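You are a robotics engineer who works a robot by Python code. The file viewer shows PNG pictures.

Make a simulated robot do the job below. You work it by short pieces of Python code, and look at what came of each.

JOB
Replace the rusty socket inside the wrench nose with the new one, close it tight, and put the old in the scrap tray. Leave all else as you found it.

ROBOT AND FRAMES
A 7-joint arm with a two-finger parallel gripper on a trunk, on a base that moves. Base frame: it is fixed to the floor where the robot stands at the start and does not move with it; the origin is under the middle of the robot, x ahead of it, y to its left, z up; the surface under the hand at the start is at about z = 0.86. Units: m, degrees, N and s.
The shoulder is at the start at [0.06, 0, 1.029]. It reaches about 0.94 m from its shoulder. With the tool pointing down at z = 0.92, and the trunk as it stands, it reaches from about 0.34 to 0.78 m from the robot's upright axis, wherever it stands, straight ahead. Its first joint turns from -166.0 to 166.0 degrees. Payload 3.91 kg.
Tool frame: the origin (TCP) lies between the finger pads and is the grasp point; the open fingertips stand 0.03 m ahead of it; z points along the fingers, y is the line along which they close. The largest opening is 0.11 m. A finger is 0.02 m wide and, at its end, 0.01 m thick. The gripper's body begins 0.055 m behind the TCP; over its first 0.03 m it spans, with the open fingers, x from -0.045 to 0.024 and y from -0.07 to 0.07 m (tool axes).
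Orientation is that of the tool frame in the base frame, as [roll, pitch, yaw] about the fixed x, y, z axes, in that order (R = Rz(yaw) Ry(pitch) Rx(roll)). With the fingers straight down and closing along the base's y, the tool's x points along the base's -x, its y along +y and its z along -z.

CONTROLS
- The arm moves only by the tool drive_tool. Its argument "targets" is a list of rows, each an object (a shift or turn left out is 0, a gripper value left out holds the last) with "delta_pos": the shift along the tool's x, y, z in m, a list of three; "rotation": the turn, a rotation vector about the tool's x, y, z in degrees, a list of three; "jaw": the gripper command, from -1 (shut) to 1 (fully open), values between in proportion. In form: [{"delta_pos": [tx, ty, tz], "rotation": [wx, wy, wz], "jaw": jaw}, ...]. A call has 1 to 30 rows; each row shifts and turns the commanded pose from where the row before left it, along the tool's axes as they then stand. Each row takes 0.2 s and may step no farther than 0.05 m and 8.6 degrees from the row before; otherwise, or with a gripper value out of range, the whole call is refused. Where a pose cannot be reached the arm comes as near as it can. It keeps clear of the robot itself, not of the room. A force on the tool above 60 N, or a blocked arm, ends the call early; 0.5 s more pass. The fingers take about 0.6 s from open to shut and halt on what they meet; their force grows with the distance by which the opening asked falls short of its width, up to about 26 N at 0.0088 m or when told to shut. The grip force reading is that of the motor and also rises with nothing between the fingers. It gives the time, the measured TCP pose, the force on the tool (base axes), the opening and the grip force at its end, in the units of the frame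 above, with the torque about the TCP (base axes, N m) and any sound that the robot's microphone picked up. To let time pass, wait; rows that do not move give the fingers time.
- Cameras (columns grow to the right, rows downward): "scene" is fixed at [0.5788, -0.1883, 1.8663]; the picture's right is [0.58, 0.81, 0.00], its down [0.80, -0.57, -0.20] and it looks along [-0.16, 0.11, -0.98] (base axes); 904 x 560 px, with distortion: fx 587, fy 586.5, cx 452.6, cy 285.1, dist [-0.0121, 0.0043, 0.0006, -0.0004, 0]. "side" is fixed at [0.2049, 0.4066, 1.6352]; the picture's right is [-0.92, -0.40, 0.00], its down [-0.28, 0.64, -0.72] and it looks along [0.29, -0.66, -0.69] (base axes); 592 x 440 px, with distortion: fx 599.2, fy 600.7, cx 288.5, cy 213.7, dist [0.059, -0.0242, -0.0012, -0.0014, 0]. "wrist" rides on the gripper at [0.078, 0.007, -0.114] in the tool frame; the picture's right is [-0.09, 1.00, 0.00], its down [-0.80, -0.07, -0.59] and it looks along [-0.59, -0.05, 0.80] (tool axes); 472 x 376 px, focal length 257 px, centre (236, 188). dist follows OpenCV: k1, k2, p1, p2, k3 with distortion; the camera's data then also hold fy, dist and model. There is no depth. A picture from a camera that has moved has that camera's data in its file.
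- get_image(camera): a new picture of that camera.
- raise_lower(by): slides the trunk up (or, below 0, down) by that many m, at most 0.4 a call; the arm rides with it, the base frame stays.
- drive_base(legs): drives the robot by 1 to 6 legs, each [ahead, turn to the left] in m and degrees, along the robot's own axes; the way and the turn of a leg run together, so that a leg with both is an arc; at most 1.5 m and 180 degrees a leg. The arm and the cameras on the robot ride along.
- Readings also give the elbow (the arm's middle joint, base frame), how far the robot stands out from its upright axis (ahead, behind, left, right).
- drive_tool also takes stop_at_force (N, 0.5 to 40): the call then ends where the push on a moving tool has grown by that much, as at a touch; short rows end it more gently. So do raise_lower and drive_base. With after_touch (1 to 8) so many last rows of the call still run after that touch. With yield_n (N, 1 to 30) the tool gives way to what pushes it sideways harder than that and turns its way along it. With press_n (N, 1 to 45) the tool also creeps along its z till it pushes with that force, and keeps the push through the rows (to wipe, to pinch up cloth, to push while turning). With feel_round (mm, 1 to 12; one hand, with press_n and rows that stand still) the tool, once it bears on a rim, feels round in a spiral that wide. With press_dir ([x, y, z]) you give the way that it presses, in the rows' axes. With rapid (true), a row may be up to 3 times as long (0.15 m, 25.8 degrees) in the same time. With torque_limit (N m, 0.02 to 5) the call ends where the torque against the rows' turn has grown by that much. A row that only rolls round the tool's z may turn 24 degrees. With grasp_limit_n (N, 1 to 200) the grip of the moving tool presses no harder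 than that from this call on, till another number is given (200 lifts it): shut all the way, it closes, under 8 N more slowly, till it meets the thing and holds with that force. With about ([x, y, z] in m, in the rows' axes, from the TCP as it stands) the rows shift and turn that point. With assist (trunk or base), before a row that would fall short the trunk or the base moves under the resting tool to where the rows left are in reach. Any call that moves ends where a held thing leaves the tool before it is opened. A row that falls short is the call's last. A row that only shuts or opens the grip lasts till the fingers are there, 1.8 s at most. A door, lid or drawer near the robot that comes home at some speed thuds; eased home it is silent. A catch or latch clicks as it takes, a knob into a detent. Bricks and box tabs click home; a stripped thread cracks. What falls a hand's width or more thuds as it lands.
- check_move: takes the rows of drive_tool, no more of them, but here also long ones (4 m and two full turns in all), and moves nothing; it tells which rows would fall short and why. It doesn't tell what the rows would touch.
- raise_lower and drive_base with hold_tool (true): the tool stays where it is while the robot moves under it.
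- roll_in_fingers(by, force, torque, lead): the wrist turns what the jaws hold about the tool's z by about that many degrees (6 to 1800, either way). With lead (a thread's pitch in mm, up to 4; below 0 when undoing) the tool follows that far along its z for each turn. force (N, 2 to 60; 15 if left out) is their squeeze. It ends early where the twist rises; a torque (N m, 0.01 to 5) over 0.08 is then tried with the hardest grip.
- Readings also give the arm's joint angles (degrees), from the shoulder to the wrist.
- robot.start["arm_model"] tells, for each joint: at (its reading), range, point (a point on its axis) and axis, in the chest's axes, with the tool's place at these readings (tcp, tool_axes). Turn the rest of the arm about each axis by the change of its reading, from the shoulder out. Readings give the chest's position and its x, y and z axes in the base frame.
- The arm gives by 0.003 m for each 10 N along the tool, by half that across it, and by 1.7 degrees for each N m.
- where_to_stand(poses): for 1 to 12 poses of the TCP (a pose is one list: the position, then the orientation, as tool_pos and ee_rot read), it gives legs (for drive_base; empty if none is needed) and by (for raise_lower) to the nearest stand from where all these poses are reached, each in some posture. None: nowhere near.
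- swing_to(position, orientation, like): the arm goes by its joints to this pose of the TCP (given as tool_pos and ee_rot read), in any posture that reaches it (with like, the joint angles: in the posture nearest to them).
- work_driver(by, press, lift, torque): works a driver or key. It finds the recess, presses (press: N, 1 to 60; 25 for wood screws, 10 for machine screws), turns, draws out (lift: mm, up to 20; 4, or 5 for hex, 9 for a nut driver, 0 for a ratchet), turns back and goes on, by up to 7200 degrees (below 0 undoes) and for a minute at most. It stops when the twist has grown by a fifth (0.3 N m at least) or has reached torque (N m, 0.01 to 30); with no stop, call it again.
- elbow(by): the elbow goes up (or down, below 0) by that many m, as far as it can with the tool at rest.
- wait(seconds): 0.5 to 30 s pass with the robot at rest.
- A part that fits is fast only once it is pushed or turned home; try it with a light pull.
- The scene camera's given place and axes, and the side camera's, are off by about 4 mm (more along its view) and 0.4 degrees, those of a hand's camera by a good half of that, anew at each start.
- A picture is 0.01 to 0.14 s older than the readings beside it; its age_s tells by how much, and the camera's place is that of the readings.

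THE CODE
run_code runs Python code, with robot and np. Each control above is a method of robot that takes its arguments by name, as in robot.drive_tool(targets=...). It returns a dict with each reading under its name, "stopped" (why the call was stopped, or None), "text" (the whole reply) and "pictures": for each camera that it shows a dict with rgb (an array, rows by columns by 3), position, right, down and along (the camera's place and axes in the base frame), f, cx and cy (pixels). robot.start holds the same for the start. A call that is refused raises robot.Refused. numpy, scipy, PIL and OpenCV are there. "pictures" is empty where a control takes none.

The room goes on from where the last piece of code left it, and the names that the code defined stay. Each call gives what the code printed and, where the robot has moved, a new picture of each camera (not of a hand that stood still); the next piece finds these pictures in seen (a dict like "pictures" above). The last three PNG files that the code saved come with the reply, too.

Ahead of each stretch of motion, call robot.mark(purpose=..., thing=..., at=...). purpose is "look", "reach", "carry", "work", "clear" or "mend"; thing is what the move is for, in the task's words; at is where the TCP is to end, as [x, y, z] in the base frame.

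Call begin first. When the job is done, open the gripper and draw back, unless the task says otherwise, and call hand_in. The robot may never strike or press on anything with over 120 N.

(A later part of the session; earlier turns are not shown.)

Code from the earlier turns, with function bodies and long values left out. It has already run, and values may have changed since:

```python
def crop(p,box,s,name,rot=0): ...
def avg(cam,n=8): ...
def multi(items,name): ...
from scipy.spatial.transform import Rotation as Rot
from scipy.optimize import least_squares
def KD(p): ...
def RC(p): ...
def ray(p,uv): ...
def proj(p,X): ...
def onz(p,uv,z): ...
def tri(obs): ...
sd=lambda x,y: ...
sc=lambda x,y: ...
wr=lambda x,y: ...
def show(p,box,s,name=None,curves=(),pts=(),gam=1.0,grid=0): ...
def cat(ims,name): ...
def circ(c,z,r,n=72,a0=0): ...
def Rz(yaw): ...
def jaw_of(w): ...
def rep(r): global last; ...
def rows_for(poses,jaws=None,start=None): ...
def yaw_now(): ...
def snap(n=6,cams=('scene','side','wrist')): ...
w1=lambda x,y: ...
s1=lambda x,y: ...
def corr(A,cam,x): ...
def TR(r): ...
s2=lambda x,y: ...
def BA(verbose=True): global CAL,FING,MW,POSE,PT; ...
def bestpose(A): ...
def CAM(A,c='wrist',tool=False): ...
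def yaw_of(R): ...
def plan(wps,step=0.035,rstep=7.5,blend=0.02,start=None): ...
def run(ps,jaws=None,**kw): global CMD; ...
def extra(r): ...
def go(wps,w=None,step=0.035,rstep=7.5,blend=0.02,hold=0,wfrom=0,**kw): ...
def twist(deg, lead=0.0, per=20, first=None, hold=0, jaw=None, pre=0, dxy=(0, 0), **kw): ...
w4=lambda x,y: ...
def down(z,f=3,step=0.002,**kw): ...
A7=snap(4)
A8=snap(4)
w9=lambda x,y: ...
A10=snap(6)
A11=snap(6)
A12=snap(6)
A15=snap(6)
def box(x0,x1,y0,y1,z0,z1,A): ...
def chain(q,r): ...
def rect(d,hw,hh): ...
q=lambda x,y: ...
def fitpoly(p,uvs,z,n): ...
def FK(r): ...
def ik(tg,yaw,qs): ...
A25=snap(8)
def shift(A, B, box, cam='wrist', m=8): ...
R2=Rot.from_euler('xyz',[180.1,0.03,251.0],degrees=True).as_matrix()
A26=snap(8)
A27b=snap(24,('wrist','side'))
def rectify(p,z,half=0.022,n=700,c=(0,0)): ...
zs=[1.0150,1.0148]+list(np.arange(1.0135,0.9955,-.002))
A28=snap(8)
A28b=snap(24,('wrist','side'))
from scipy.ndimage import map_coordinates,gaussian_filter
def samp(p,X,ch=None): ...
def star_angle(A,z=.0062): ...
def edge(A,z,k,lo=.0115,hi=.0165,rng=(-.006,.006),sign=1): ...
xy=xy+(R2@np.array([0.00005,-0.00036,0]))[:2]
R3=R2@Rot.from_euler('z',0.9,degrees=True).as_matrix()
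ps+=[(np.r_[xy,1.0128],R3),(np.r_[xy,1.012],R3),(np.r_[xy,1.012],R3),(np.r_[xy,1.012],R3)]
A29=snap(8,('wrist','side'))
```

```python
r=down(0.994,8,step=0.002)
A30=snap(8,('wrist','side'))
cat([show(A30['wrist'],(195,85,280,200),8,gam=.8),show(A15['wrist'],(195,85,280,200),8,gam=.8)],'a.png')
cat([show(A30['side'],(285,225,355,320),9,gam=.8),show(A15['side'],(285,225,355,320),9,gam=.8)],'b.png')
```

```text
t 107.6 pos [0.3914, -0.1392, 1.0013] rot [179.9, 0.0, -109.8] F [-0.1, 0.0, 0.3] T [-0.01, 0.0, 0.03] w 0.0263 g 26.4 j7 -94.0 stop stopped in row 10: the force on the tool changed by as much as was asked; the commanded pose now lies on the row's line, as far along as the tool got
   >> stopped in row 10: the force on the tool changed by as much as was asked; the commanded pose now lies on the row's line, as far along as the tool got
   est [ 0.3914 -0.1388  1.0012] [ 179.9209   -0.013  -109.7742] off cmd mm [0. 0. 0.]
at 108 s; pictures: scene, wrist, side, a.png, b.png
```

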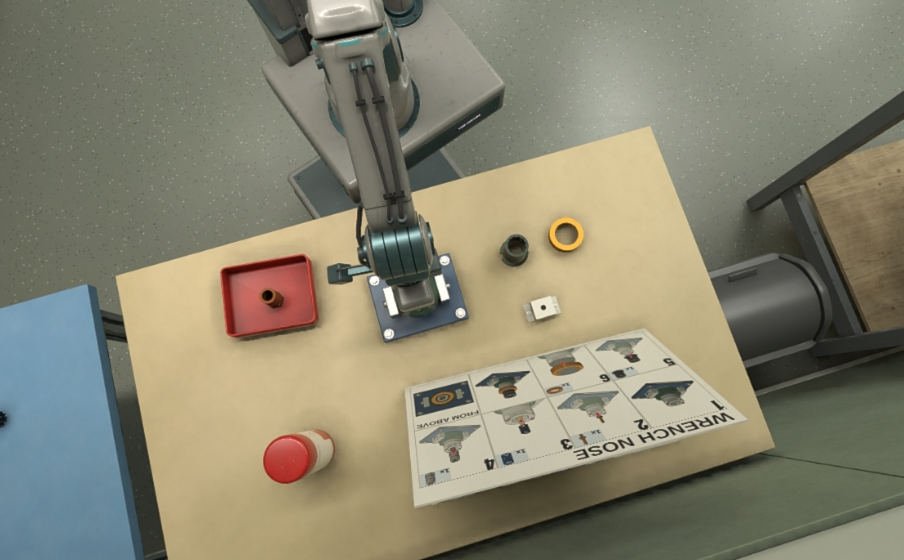

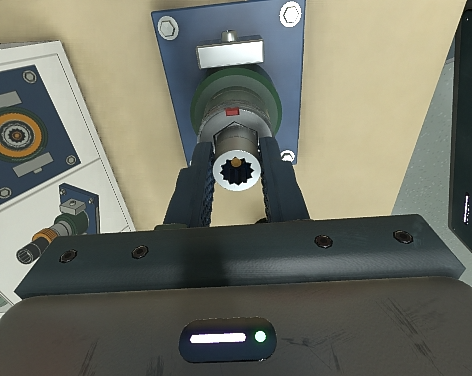

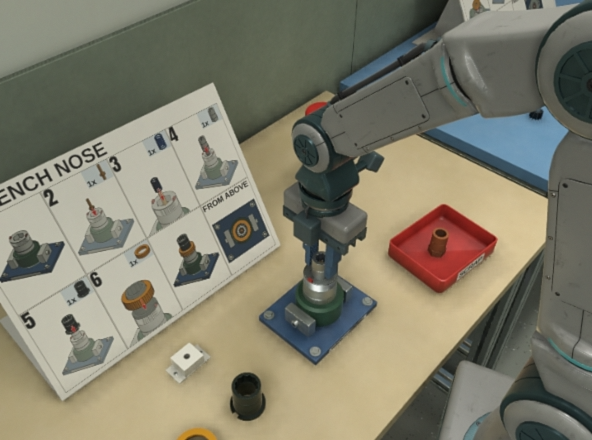

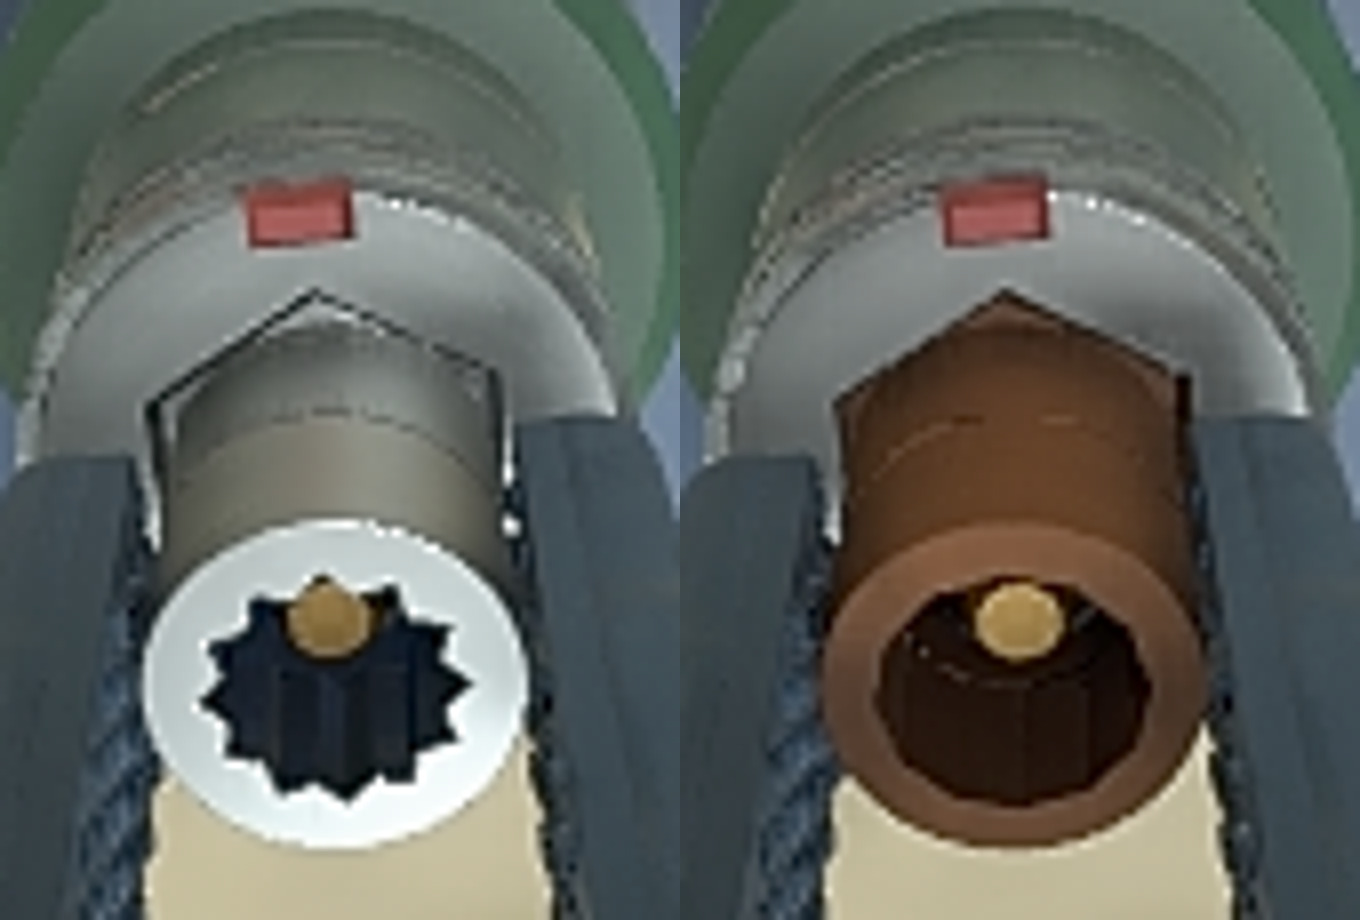

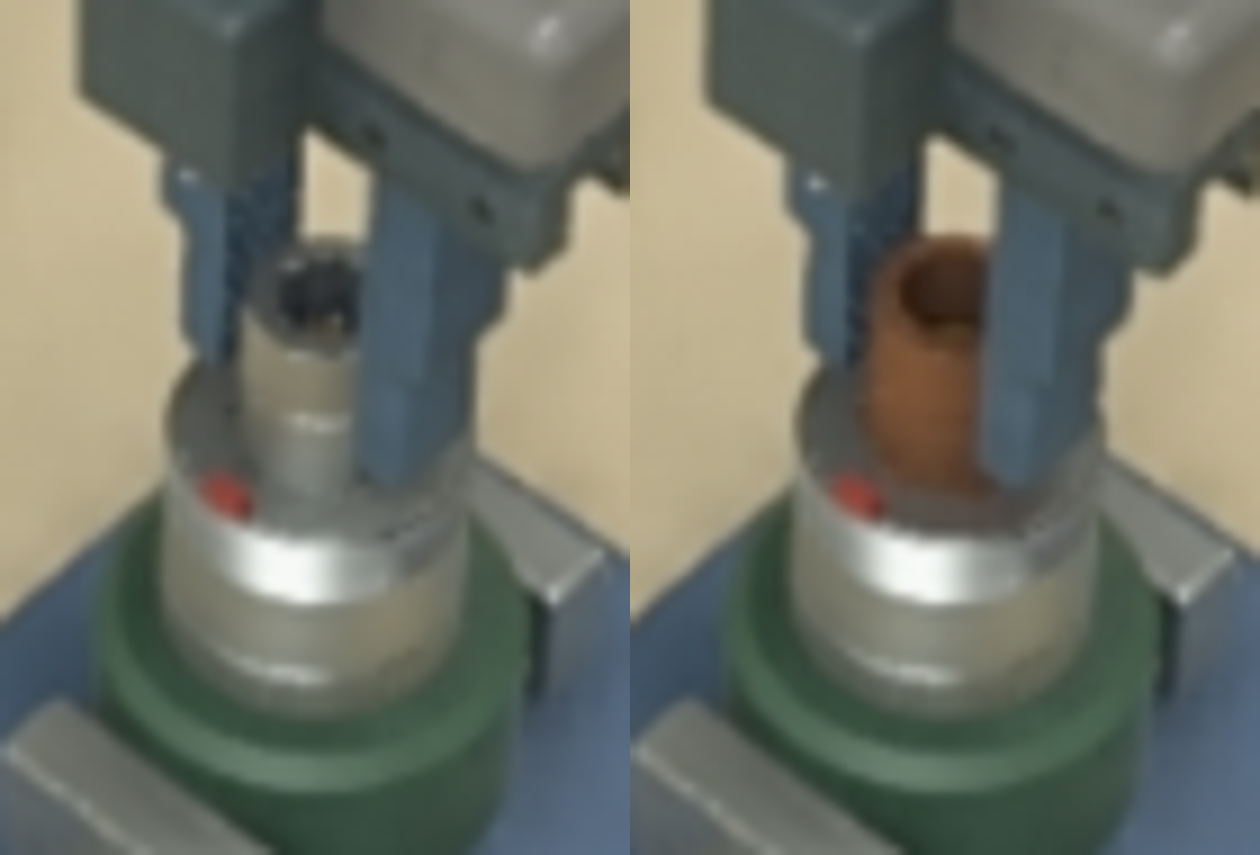

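```python
CMD=(np.array([0.3917,-0.1392,1.0005]),Rot.from_euler('xyz',[179.92,0,250.2],degrees=True).as_matrix())
robot.mark(purpose='clear',thing='new socket',at=[0.3917,-0.1392,1.05])
r=run([CMD],[jaw_of(.06)])
OUT=np.array([0.4256,0.0457])
robot.mark(purpose='reach',thing='black outer socket',at=[*OUT,0.902])
r=go([((0.3917,-0.1392,1.055),251),((0.405,-0.06,1.05),251.15),((*OUT,1.0),251.15),((*OUT,0.95),251.15)],step=.04,blend=.03,hold=1)
A31=snap(6)
cv=[circ(OUT,0.908,.02),circ(OUT,.863,.0245)]
show(CAM(A31),(170,60,310,200),6,'a.png',curves=cv,gam=.7)
cat([show(A31['scene'],(385,260,445,320),11,gam=.8),show(A12['scene'],(385,260,445,320),11,gam=.8)],'b.png')
```

```text
t 108.1 pos [0.3914, -0.1392, 1.0012] rot [179.9, 0.0, -109.8] F [1.1, 0.2, 0.4] T [-0.02, 0.02, -0.02] w 0.0596 g 0.1 j7 -94.0 stop None
   >> mean force: [0.08, 0.13, 0.05]
   est [ 0.3916 -0.1389  1.0011] [ 179.9708   -0.0165 -109.7742] off cmd mm [-0.0984  0.3465  0.6184]
t 110.4 pos [0.4262, 0.0456, 0.9501] rot [-179.8, 0.0, -109.0] F [0.8, -0.7, 0.2] T [-0.01, 0.03, 0.0] w 0.0596 g 0.1 j7 -61.0 stop None
   est [0.4261 0.0459 0.9504] [-179.8688   -0.0086 -109.0054] off cmd mm [0.5433 0.1597 0.4223]
at 110 s; pictures: scene, wrist, side, a.png, b.png
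```

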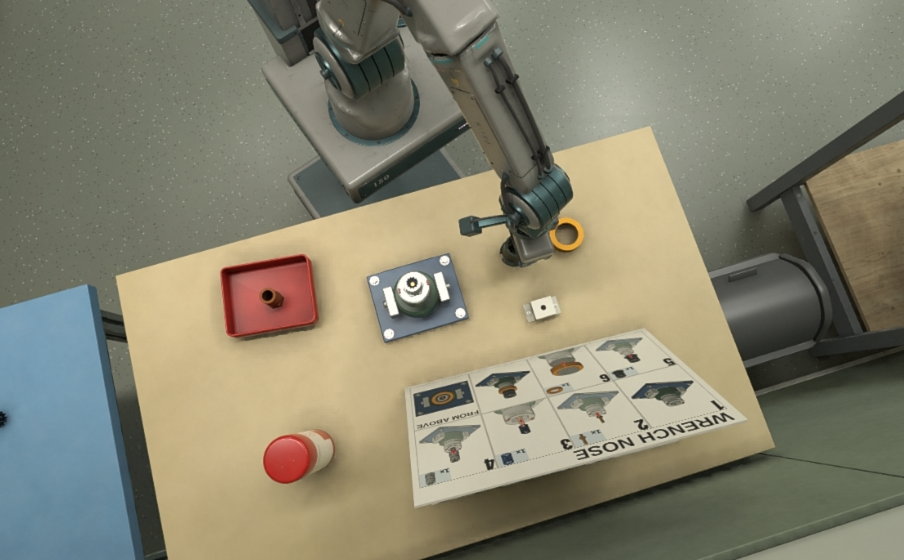

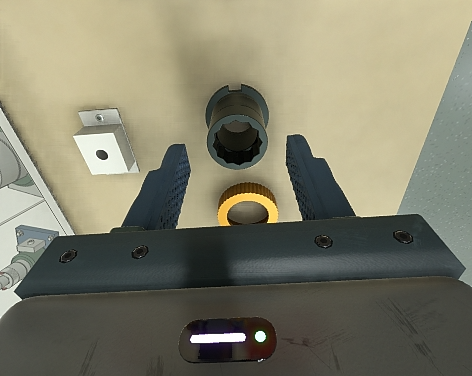

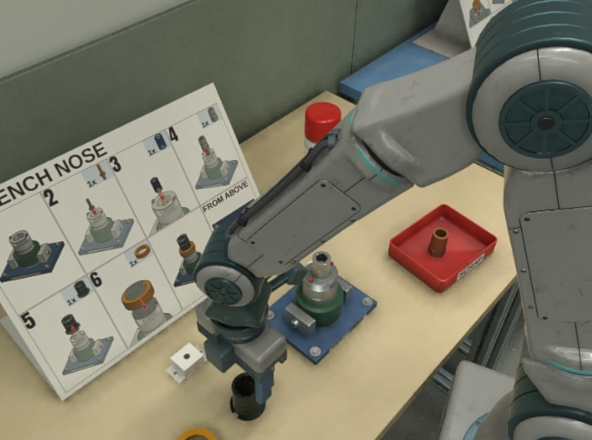

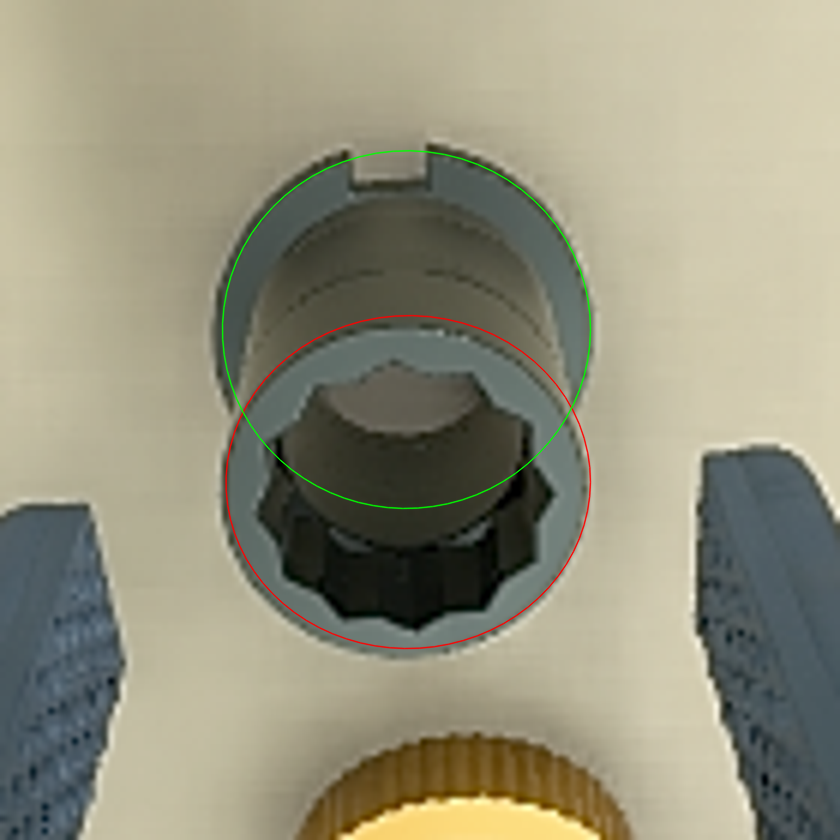

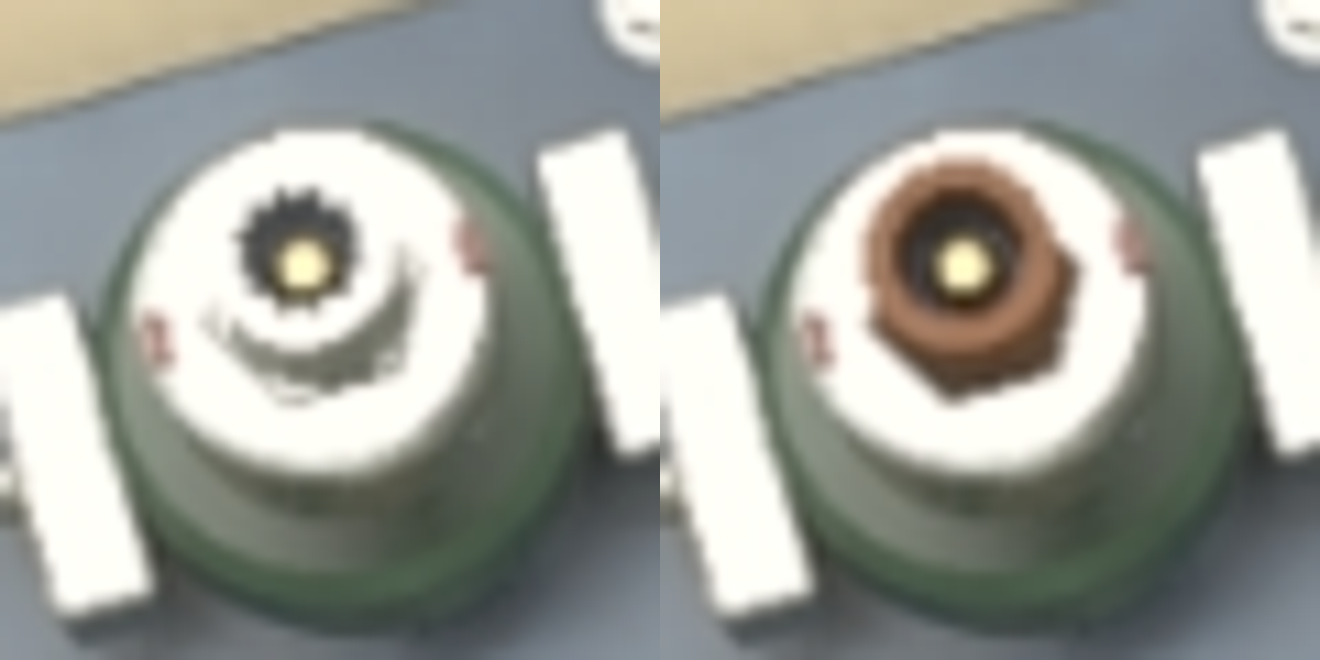

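```python
ps=plan([((*OUT,0.9018),251.15)],step=0.018)
r=run(ps+[ps[-1]]*3,[None]*(len(ps)-1)+[jaw_of(.046),-1,None,None])
assert .037<r['gripper_width']<.042
A32=snap(6,('wrist',))
for nm,b in [('notch',(215,100,255,122)),('top',(200,155,275,215))]: print(nm,shift(A32,A12,b))
robot.mark(purpose='carry',thing='black outer socket onto the wrench nose',at=[0.392,-0.1386,1.0035])
xy=np.array([0.3920,-0.1386])
r=go([((*OUT,0.99),251.15),((0.405,-0.06,1.07),251.15),((*xy,1.075),251.15),((*xy,1.0648),251.15)],step=.036,blend=.03,hold=2)
A33=snap(8)
for nm,b in [('lug',(222,74,248,90)),('b3',(174,10,194,30)),('b4',(272,2,293,23)),('jaw',(204,28,264,56)),('top',(200,155,275,215))]: print(nm,shift(A33,A11,b))
cat([show(A33['wrist'],(190,65,285,220),7,gam=.7),show(A11['wrist'],(190,65,285,220),7,gam=.7)],'a.png')
cat([show(A33['side'],(285,195,355,310),9,gam=.8),show(A11['side'],(285,195,355,310),9,gam=.8)],'b.png')
```

```text
t 112.7 pos [0.425, 0.0438, 0.9027] rot [-179.9, 0.0, -109.0] F [-0.2, -0.1, 0.9] T [0.04, -0.05, 0.01] w 0.0399 g 26.0 j7 -59.4 stop None
   >> mean force: [-0.18, 0.25, 0.79]
   est [0.4253 0.0448 0.9025] [-179.9363   -0.0203 -108.9938] off cmd mm [-0.259  -0.8803  0.6699]
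notch (0.0, 0.875, 0.99)
top (0.125, 1.25, 0.99)
t 115.4 pos [0.3923, -0.1382, 1.0659] rot [-179.9, 0.0, -109.0] F [0.0, 0.5, -1.9] T [-0.01, 0.0, 0.01] w 0.0399 g 26.0 j7 -93.9 stop None
   >> mean force: [-0.13, -0.37, -2.71]
   est [ 0.3923 -0.1384  1.0654] [-179.9482   -0.0337 -108.9724] off cmd mm [0.3154 0.1704 0.6398]
lug (0.125, 0.0, 0.95)
b3 (-0.375, 0.375, 0.94)
b4 (-0.25, 0.125, 0.88)
jaw (-0.25, 0.125, 0.98)
top (0.125, 1.125, 0.98)
at 115 s; pictures: scene, wrist, side, a.png, b.png
```

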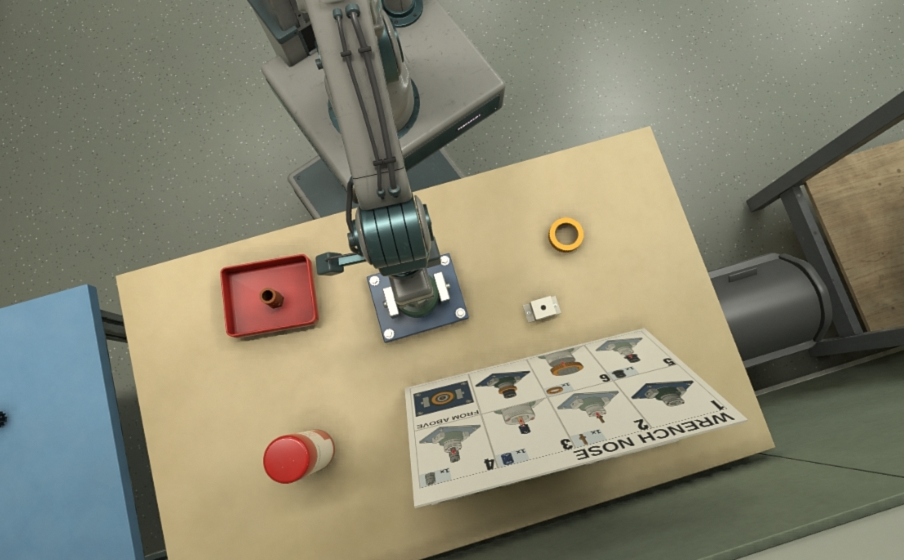

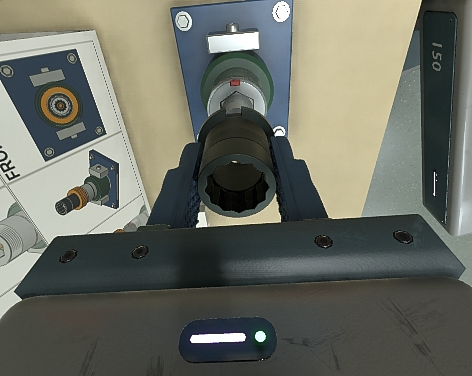

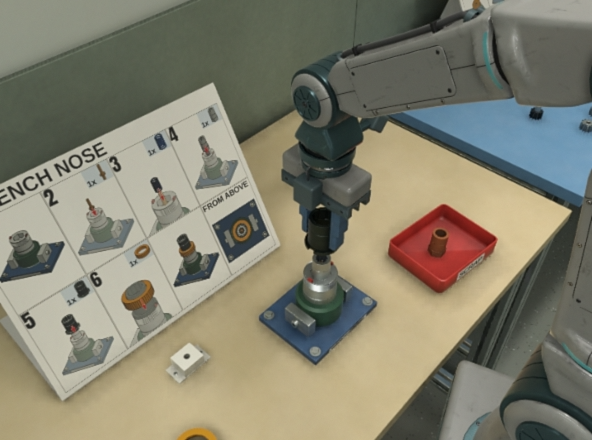

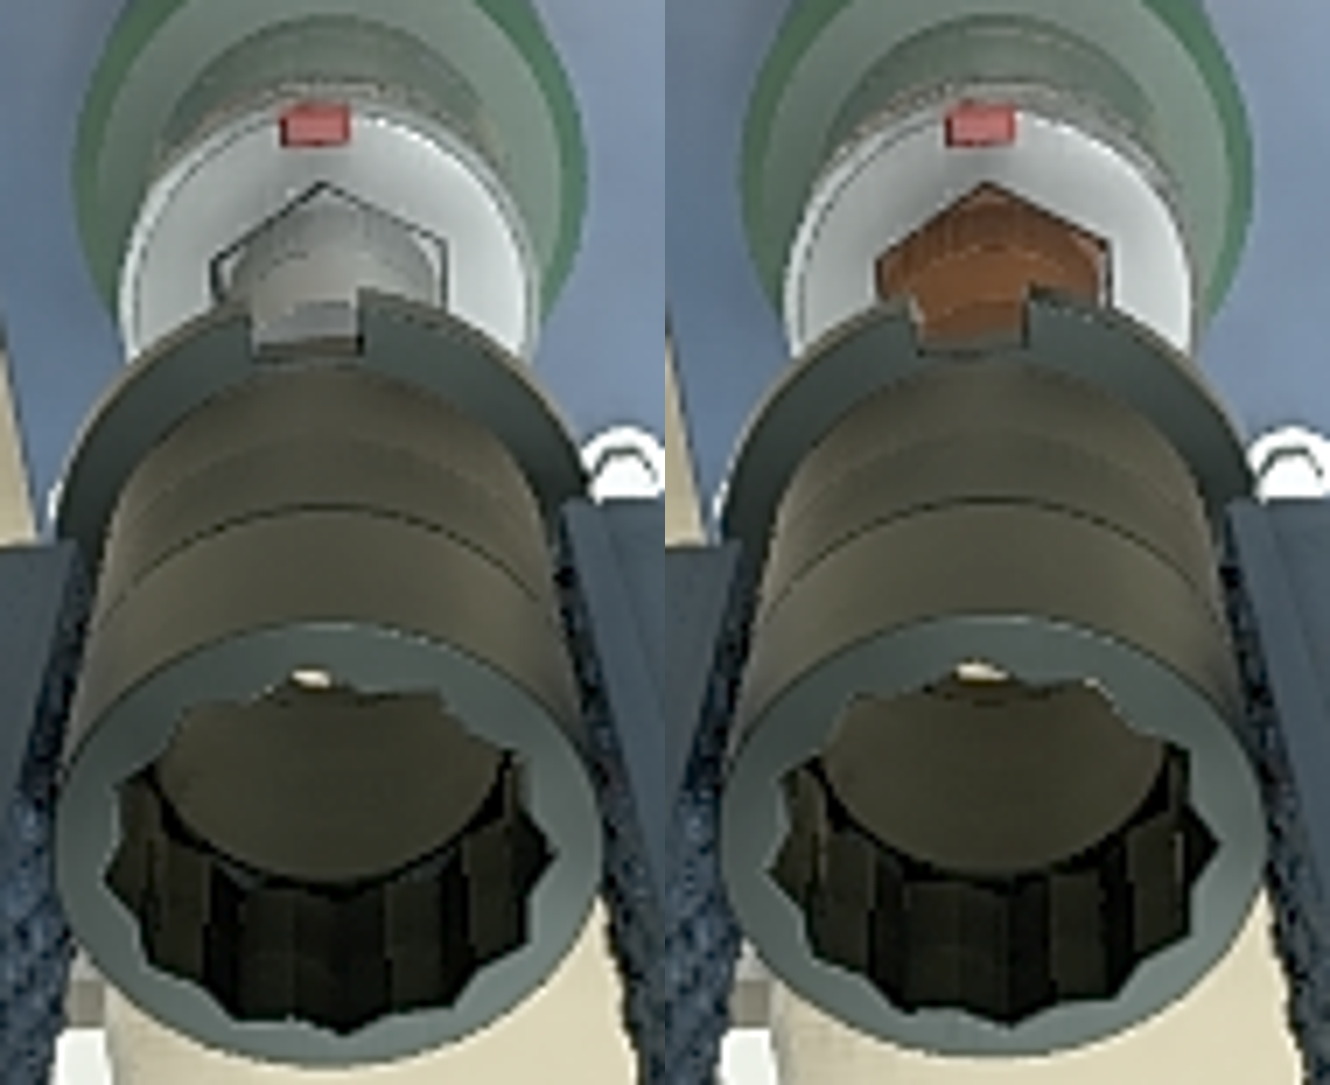

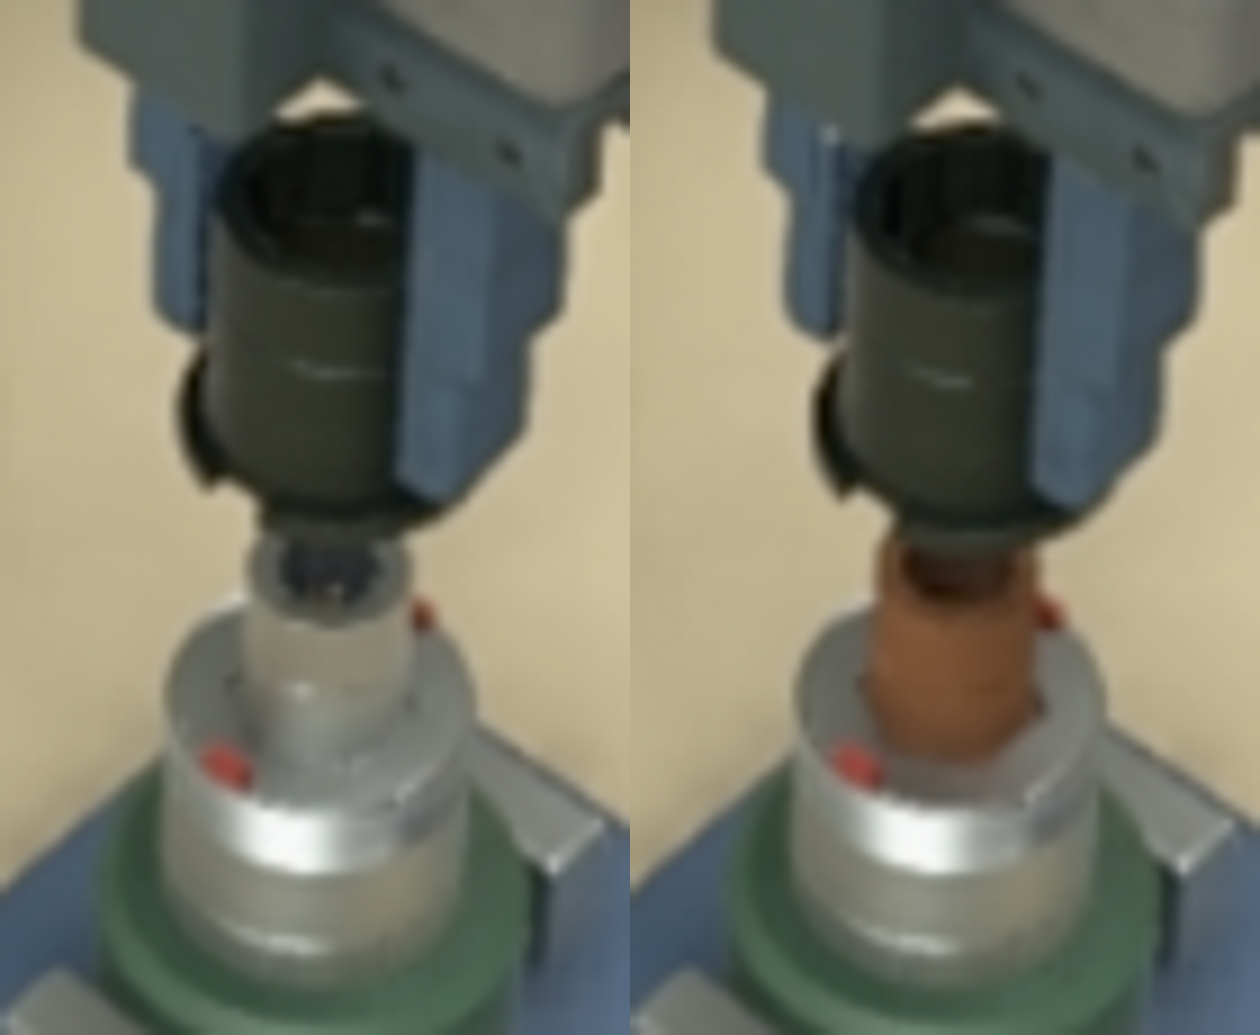

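```python
t,R=CMD
xy=t[:2]+(R@np.array([0.00045,0.0003,0]))[:2]
zs=list(np.arange(1.060,1.039,-.005))+list(np.arange(1.037,1.0115,-.0035))+list(np.arange(1.010,0.997,-.002))
r=run([(np.r_[xy,z],R) for z in zs],stop_at_force=7)
A34=snap(8)
cat([show(A34['wrist'],(190,75,285,220),7,gam=.7),show(A10['wrist'],(190,75,285,220),7,gam=.7)],'a.png')
cat([show(A34['side'],(285,215,355,320),9,gam=.8),show(A10['side'],(285,215,355,320),9,gam=.8)],'b.png')
```

```text
t 120.0 pos [0.3919, -0.1394, 1.0029] rot [-179.9, 0.0, -109.0] F [0.1, 0.1, -1.8] T [-0.04, 0.0, 0.0] w 0.0399 g 26.4 j7 -94.7 stop stopped in row 20: the force on the tool changed by as much as was asked; the commanded pose now lies on the row's line, as far along as the tool got
   >> stopped in row 20: the force on the tool changed by as much as was asked; the commanded pose now lies on the row's line, as far along as the tool got
   est [ 0.3919 -0.1391  1.0025] [-179.9326   -0.0337 -108.9894] off cmd mm [0. 0. 0.]
at 120 s; pictures: scene, wrist, side, a.png, b.png
```

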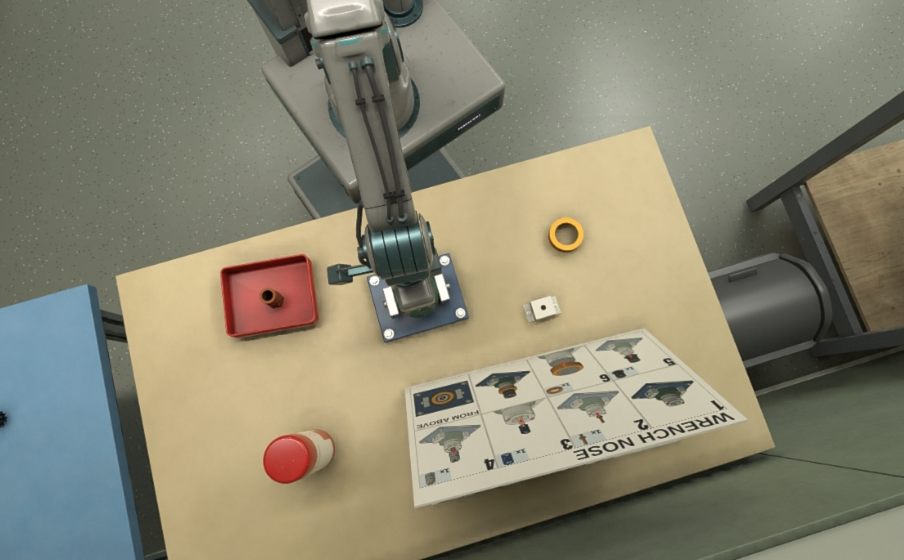

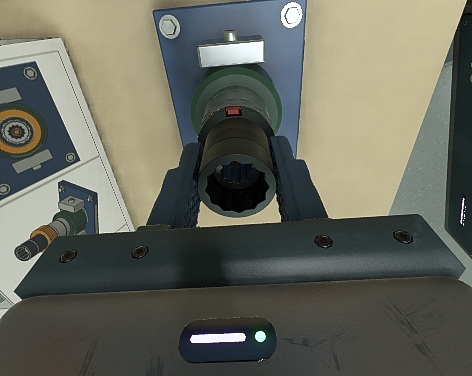

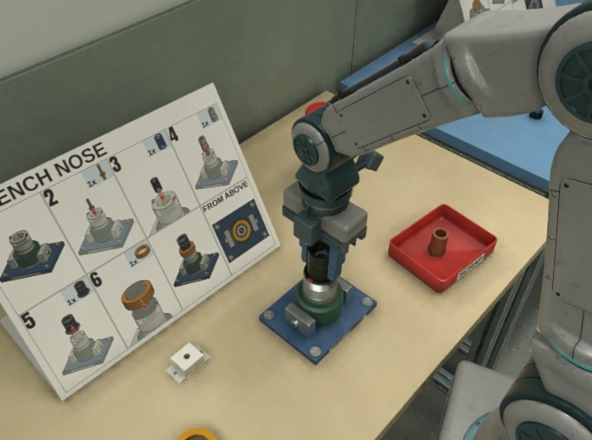

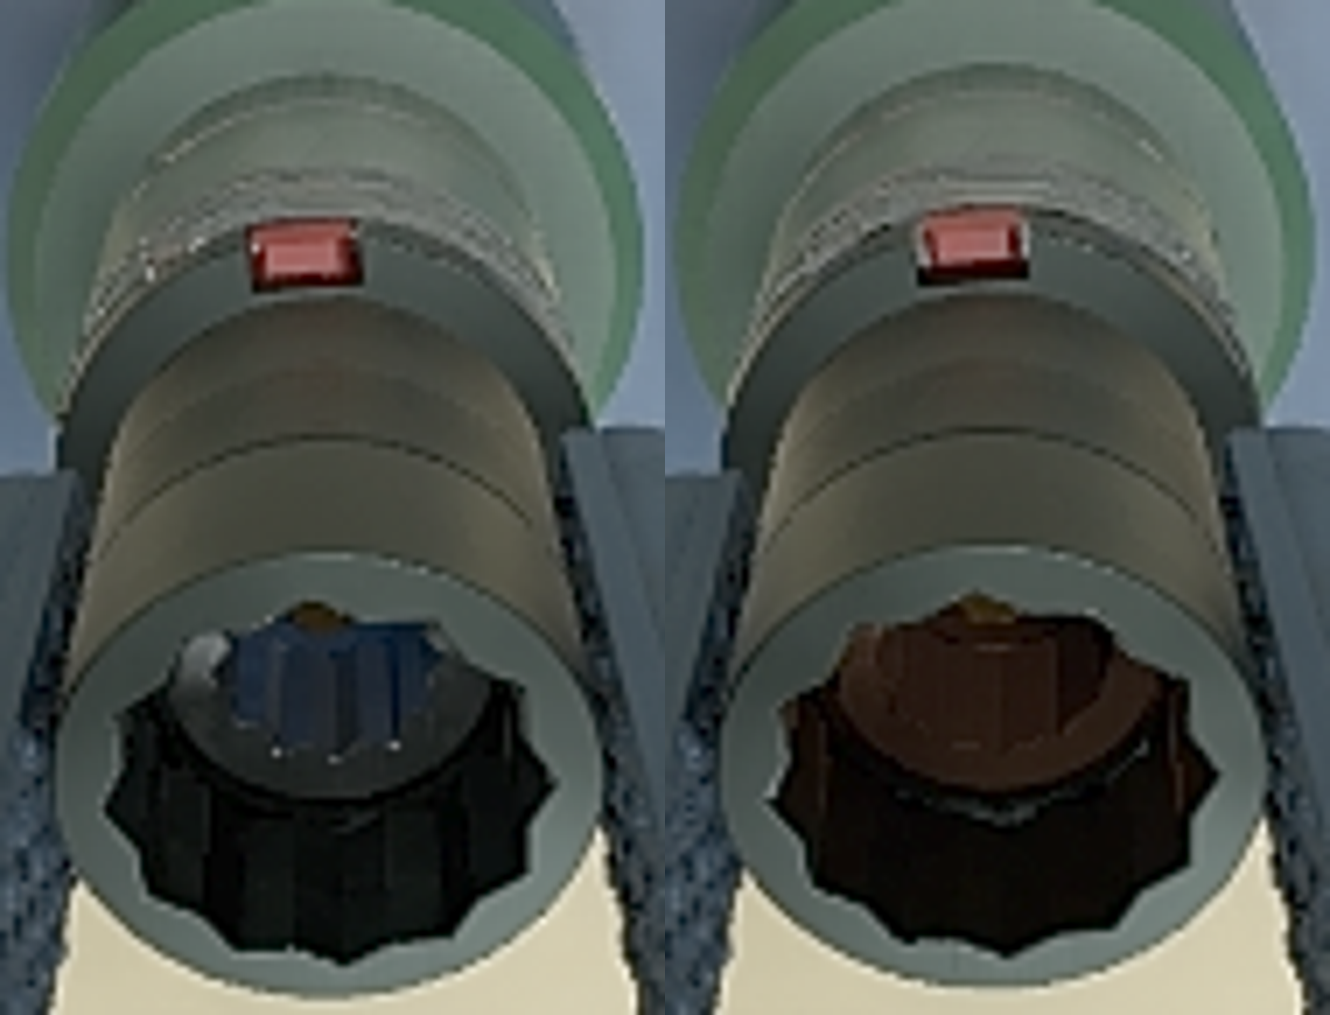

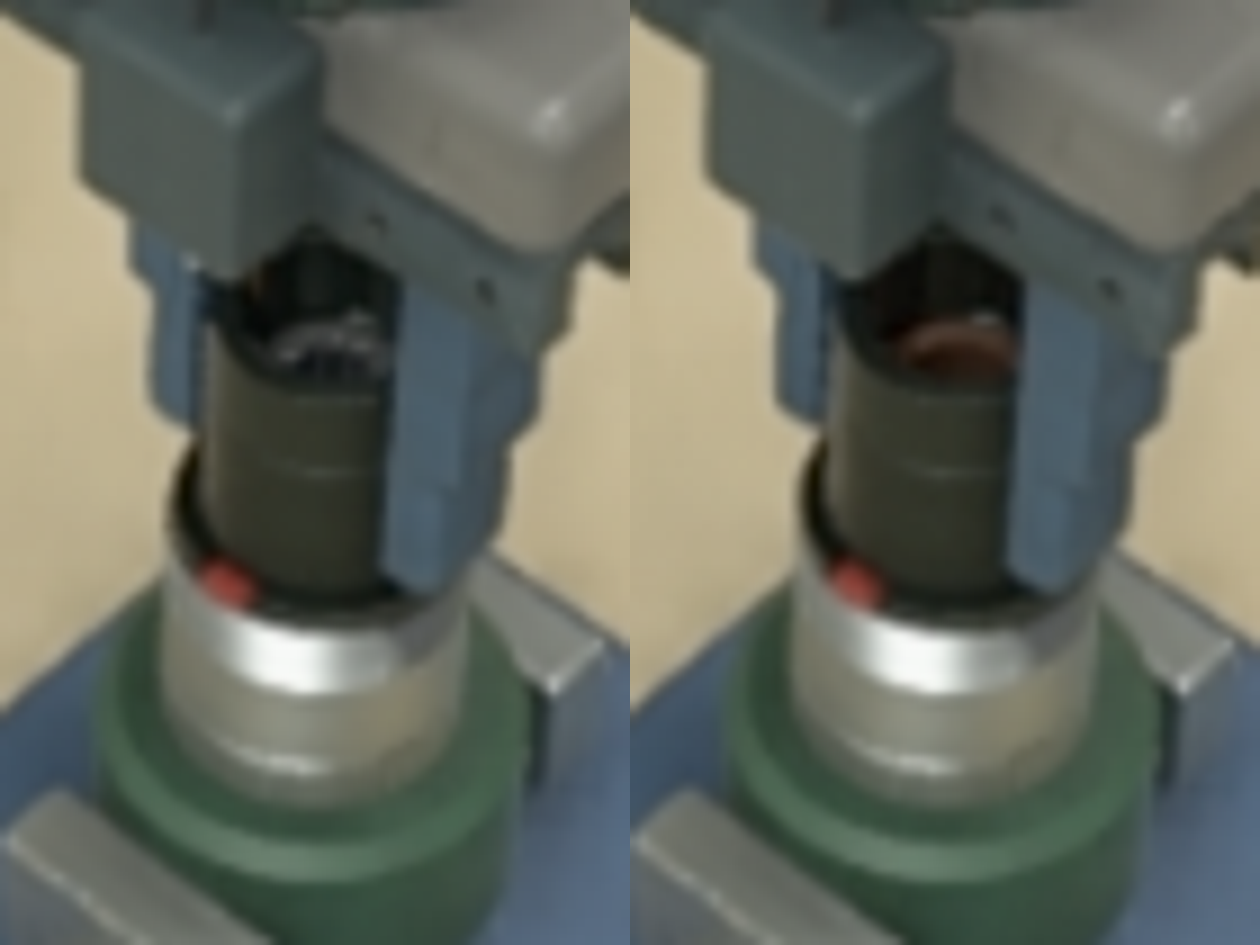

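```python
CMD=(np.array([0.3918,-0.1390,1.0025]),Rot.from_euler('xyz',[180.06,-0.03,251.02],degrees=True).as_matrix())
robot.mark(purpose='clear',thing='black outer socket',at=[0.3918,-0.139,1.06])
r=run([CMD],[jaw_of(.058)])
RING=np.array([0.4543,0.1359])
robot.mark(purpose='reach',thing='ring nut',at=[*RING,0.8925])
r=go([((0.3918,-0.139,1.075),251),((0.41,-0.05,1.06),251),((*RING,0.97),251),((*RING,0.92),251)],w=.08,step=.04,blend=.03,hold=1)
A35=snap(6)
cv=[circ(RING,0.881,.0295),circ(RING,.881,.0207)]
show(CAM(A35),(170,70,310,210),6,'a.png',curves=cv,gam=.7)
cat([show(A35['scene'],(385,260,445,320),11,gam=.6),show(A8['scene'],(385,260,445,320),11,gam=.6)],'b.png')
```

```text
t 120.6 pos [0.392, -0.1394, 1.0029] rot [-179.9, 0.0, -109.0] F [0.7, 0.4, -0.4] T [-0.01, -0.04, -0.01] w 0.0579 g 0.1 j7 -94.7 stop None
   >> mean force: [0.15, -0.34, -1.14]
   est [ 0.3919 -0.1391  1.0025] [-179.9326   -0.0337 -108.9894] off cmd mm [ 0.1082 -0.0752  0.0142]
t 123.6 pos [0.4542, 0.1351, 0.9208] rot [-179.9, -0.1, -109.0] F [0.5, 0.2, 0.1] T [-0.01, -0.04, 0.0] w 0.0797 g 0.1 j7 -45.6 stop None
   est [0.454  0.1355 0.9205] [-179.9475   -0.0913 -108.9723] off cmd mm [-0.2522 -0.4272  0.4946]
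at 124 s; pictures: scene, wrist, side, a.png, b.png
```

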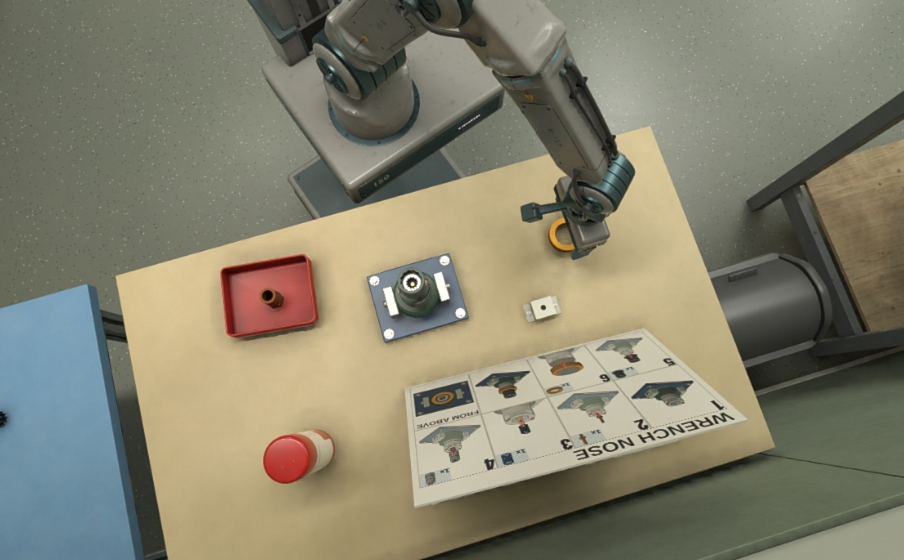

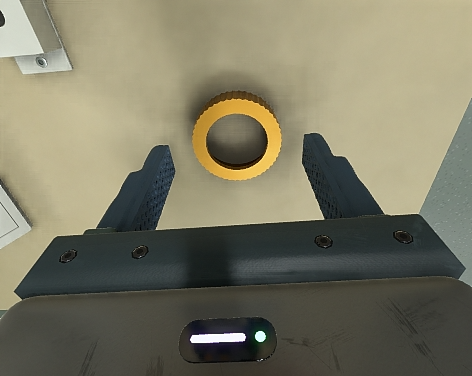

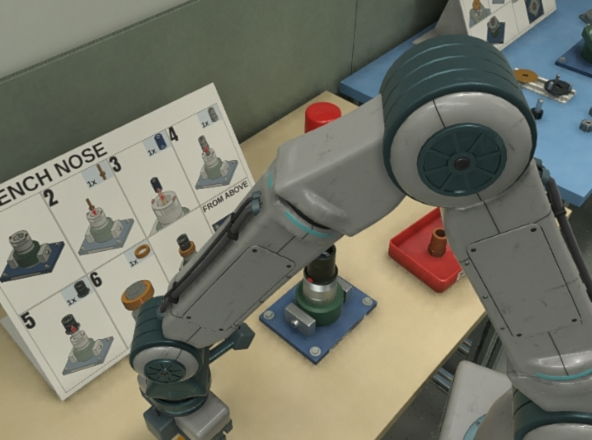

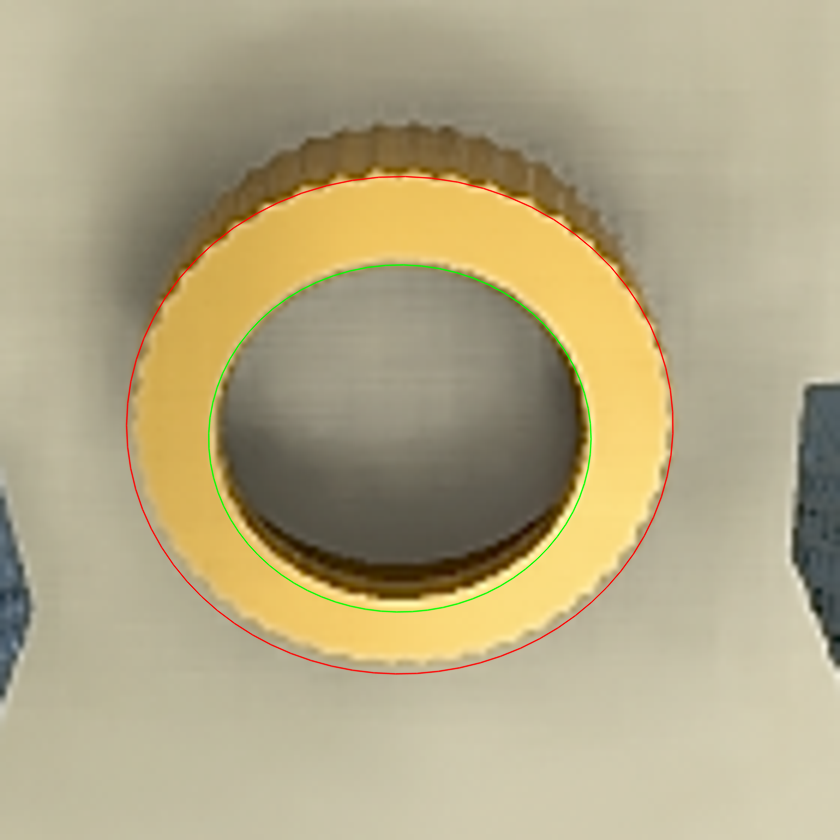

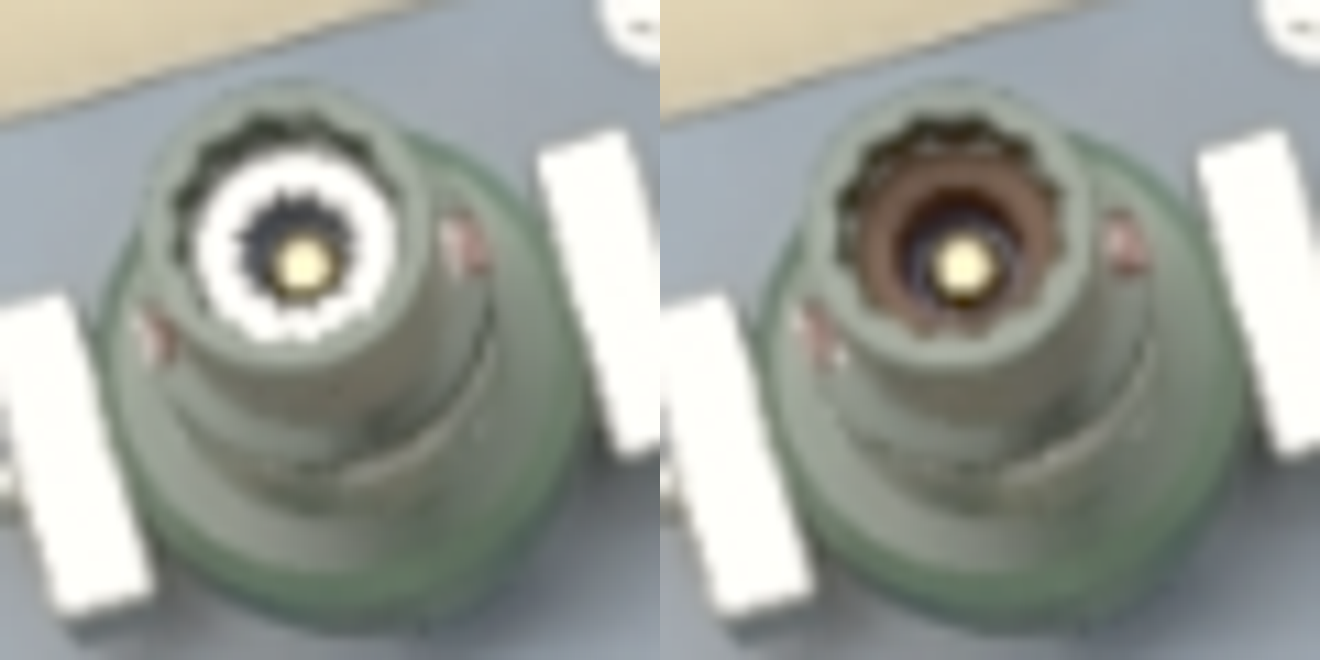

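```python
ps=plan([((*RING,0.8920),251)],step=0.015)
r=run(ps+[ps[-1]]*3,[None]*(len(ps)-1)+[jaw_of(.065),-1,None,None])
assert .056<r['gripper_width']<.061
A36=snap(6,('wrist',))
def ringfit(A,z,r0,r1,sign,c0=(0,0),angs=None,ch=None):
    p=CAM(A,tool=True);g=p['rgb'].astype(float);ch=(g[...,0]-g[...,2]) if ch is None else ch
    a=np.radians(np.arange(0,360,4) if angs is None else np.array(angs));rr=np.linspace(r0,r1,81)
    v=samp(p,np.array([[c0[0]+r*np.cos(t),c0[1]+r*np.sin(t),z] for t in a for r in rr]),ch).reshape(len(a),-1)
    e=rr[(np.gradient(gaussian_filter(v,(0,4)),axis=1)*sign).argmax(1)];P=np.c_[c0[0]+e*np.cos(a),c0[1]+e*np.sin(a)]*1000
    s=least_squares(lambda x:np.linalg.norm(P-x[:2],axis=1)-x[2],[0,0,e.mean()*1000],loss='soft_l1',f_scale=.1);return s.x.round(2),np.median(abs(s.fun)).round(2)
R_=lambda A:A['wrist']['rgb'][...,0].astype(float)
print('ring in hand',ringfit(A36,.0122,.018,.023,1,ch=R_(A36)),'earlier',ringfit(A7,.010,.018,.023,1,ch=R_(A7)))
robot.mark(purpose='carry',thing='ring nut onto the wrench nose',at=[0.392,-0.139,0.991])
xy=np.array([0.3919,-0.1391])
r=go([((*RING,0.97),251),((0.41,-0.05,1.06),251),((*xy,1.065),251),((*xy,1.030),251)],step=.036,blend=.025,hold=2)
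A37=snap(8)
print('ring',ringfit(A37,.0122,.018,.023,1))
show(A37['wrist'],(175,85,300,215),8,'a.png',gam=.7)
show(A37['side'],(280,205,360,320),9,'b.png',gam=.8)
```

```text
t 125.5 pos [0.4546, 0.1349, 0.8919] rot [-179.9, -0.1, -109.1] F [-0.3, 0.2, 0.7] T [0.0, -0.01, 0.02] w 0.0582 g 26.0 j7 -44.5 stop None
   >> mean force: [-0.12, -0.06, 0.22]
   est [0.4541 0.1357 0.8919] [-179.994    -0.0851 -109.0505] off cmd mm [-0.1642 -0.1635 -0.0992]
ring in hand (array([-0.12, -0.15, 20.1 ]), np.float64(0.05)) earlier (array([ 0.01, -0.11, 20.11]), np.float64(0.07))
t 128.6 pos [0.3909, -0.1401, 1.0299] rot [-179.9, -0.1, -109.1] F [1.8, -0.2, -0.5] T [-0.01, -0.04, -0.01] w 0.0582 g 26.1 j7 -94.1 stop None
   >> mean force: [0.5, -0.22, -0.48]
   est [ 0.3908 -0.1393  1.0297] [-179.9435   -0.0727 -109.117 ] off cmd mm [-1.0728 -0.2498 -0.2865]
ring (array([-0.05, -0.09, 20.02]), np.float64(0.07))
at 129 s; pictures: scene, wrist, side, a.png, b.png
```

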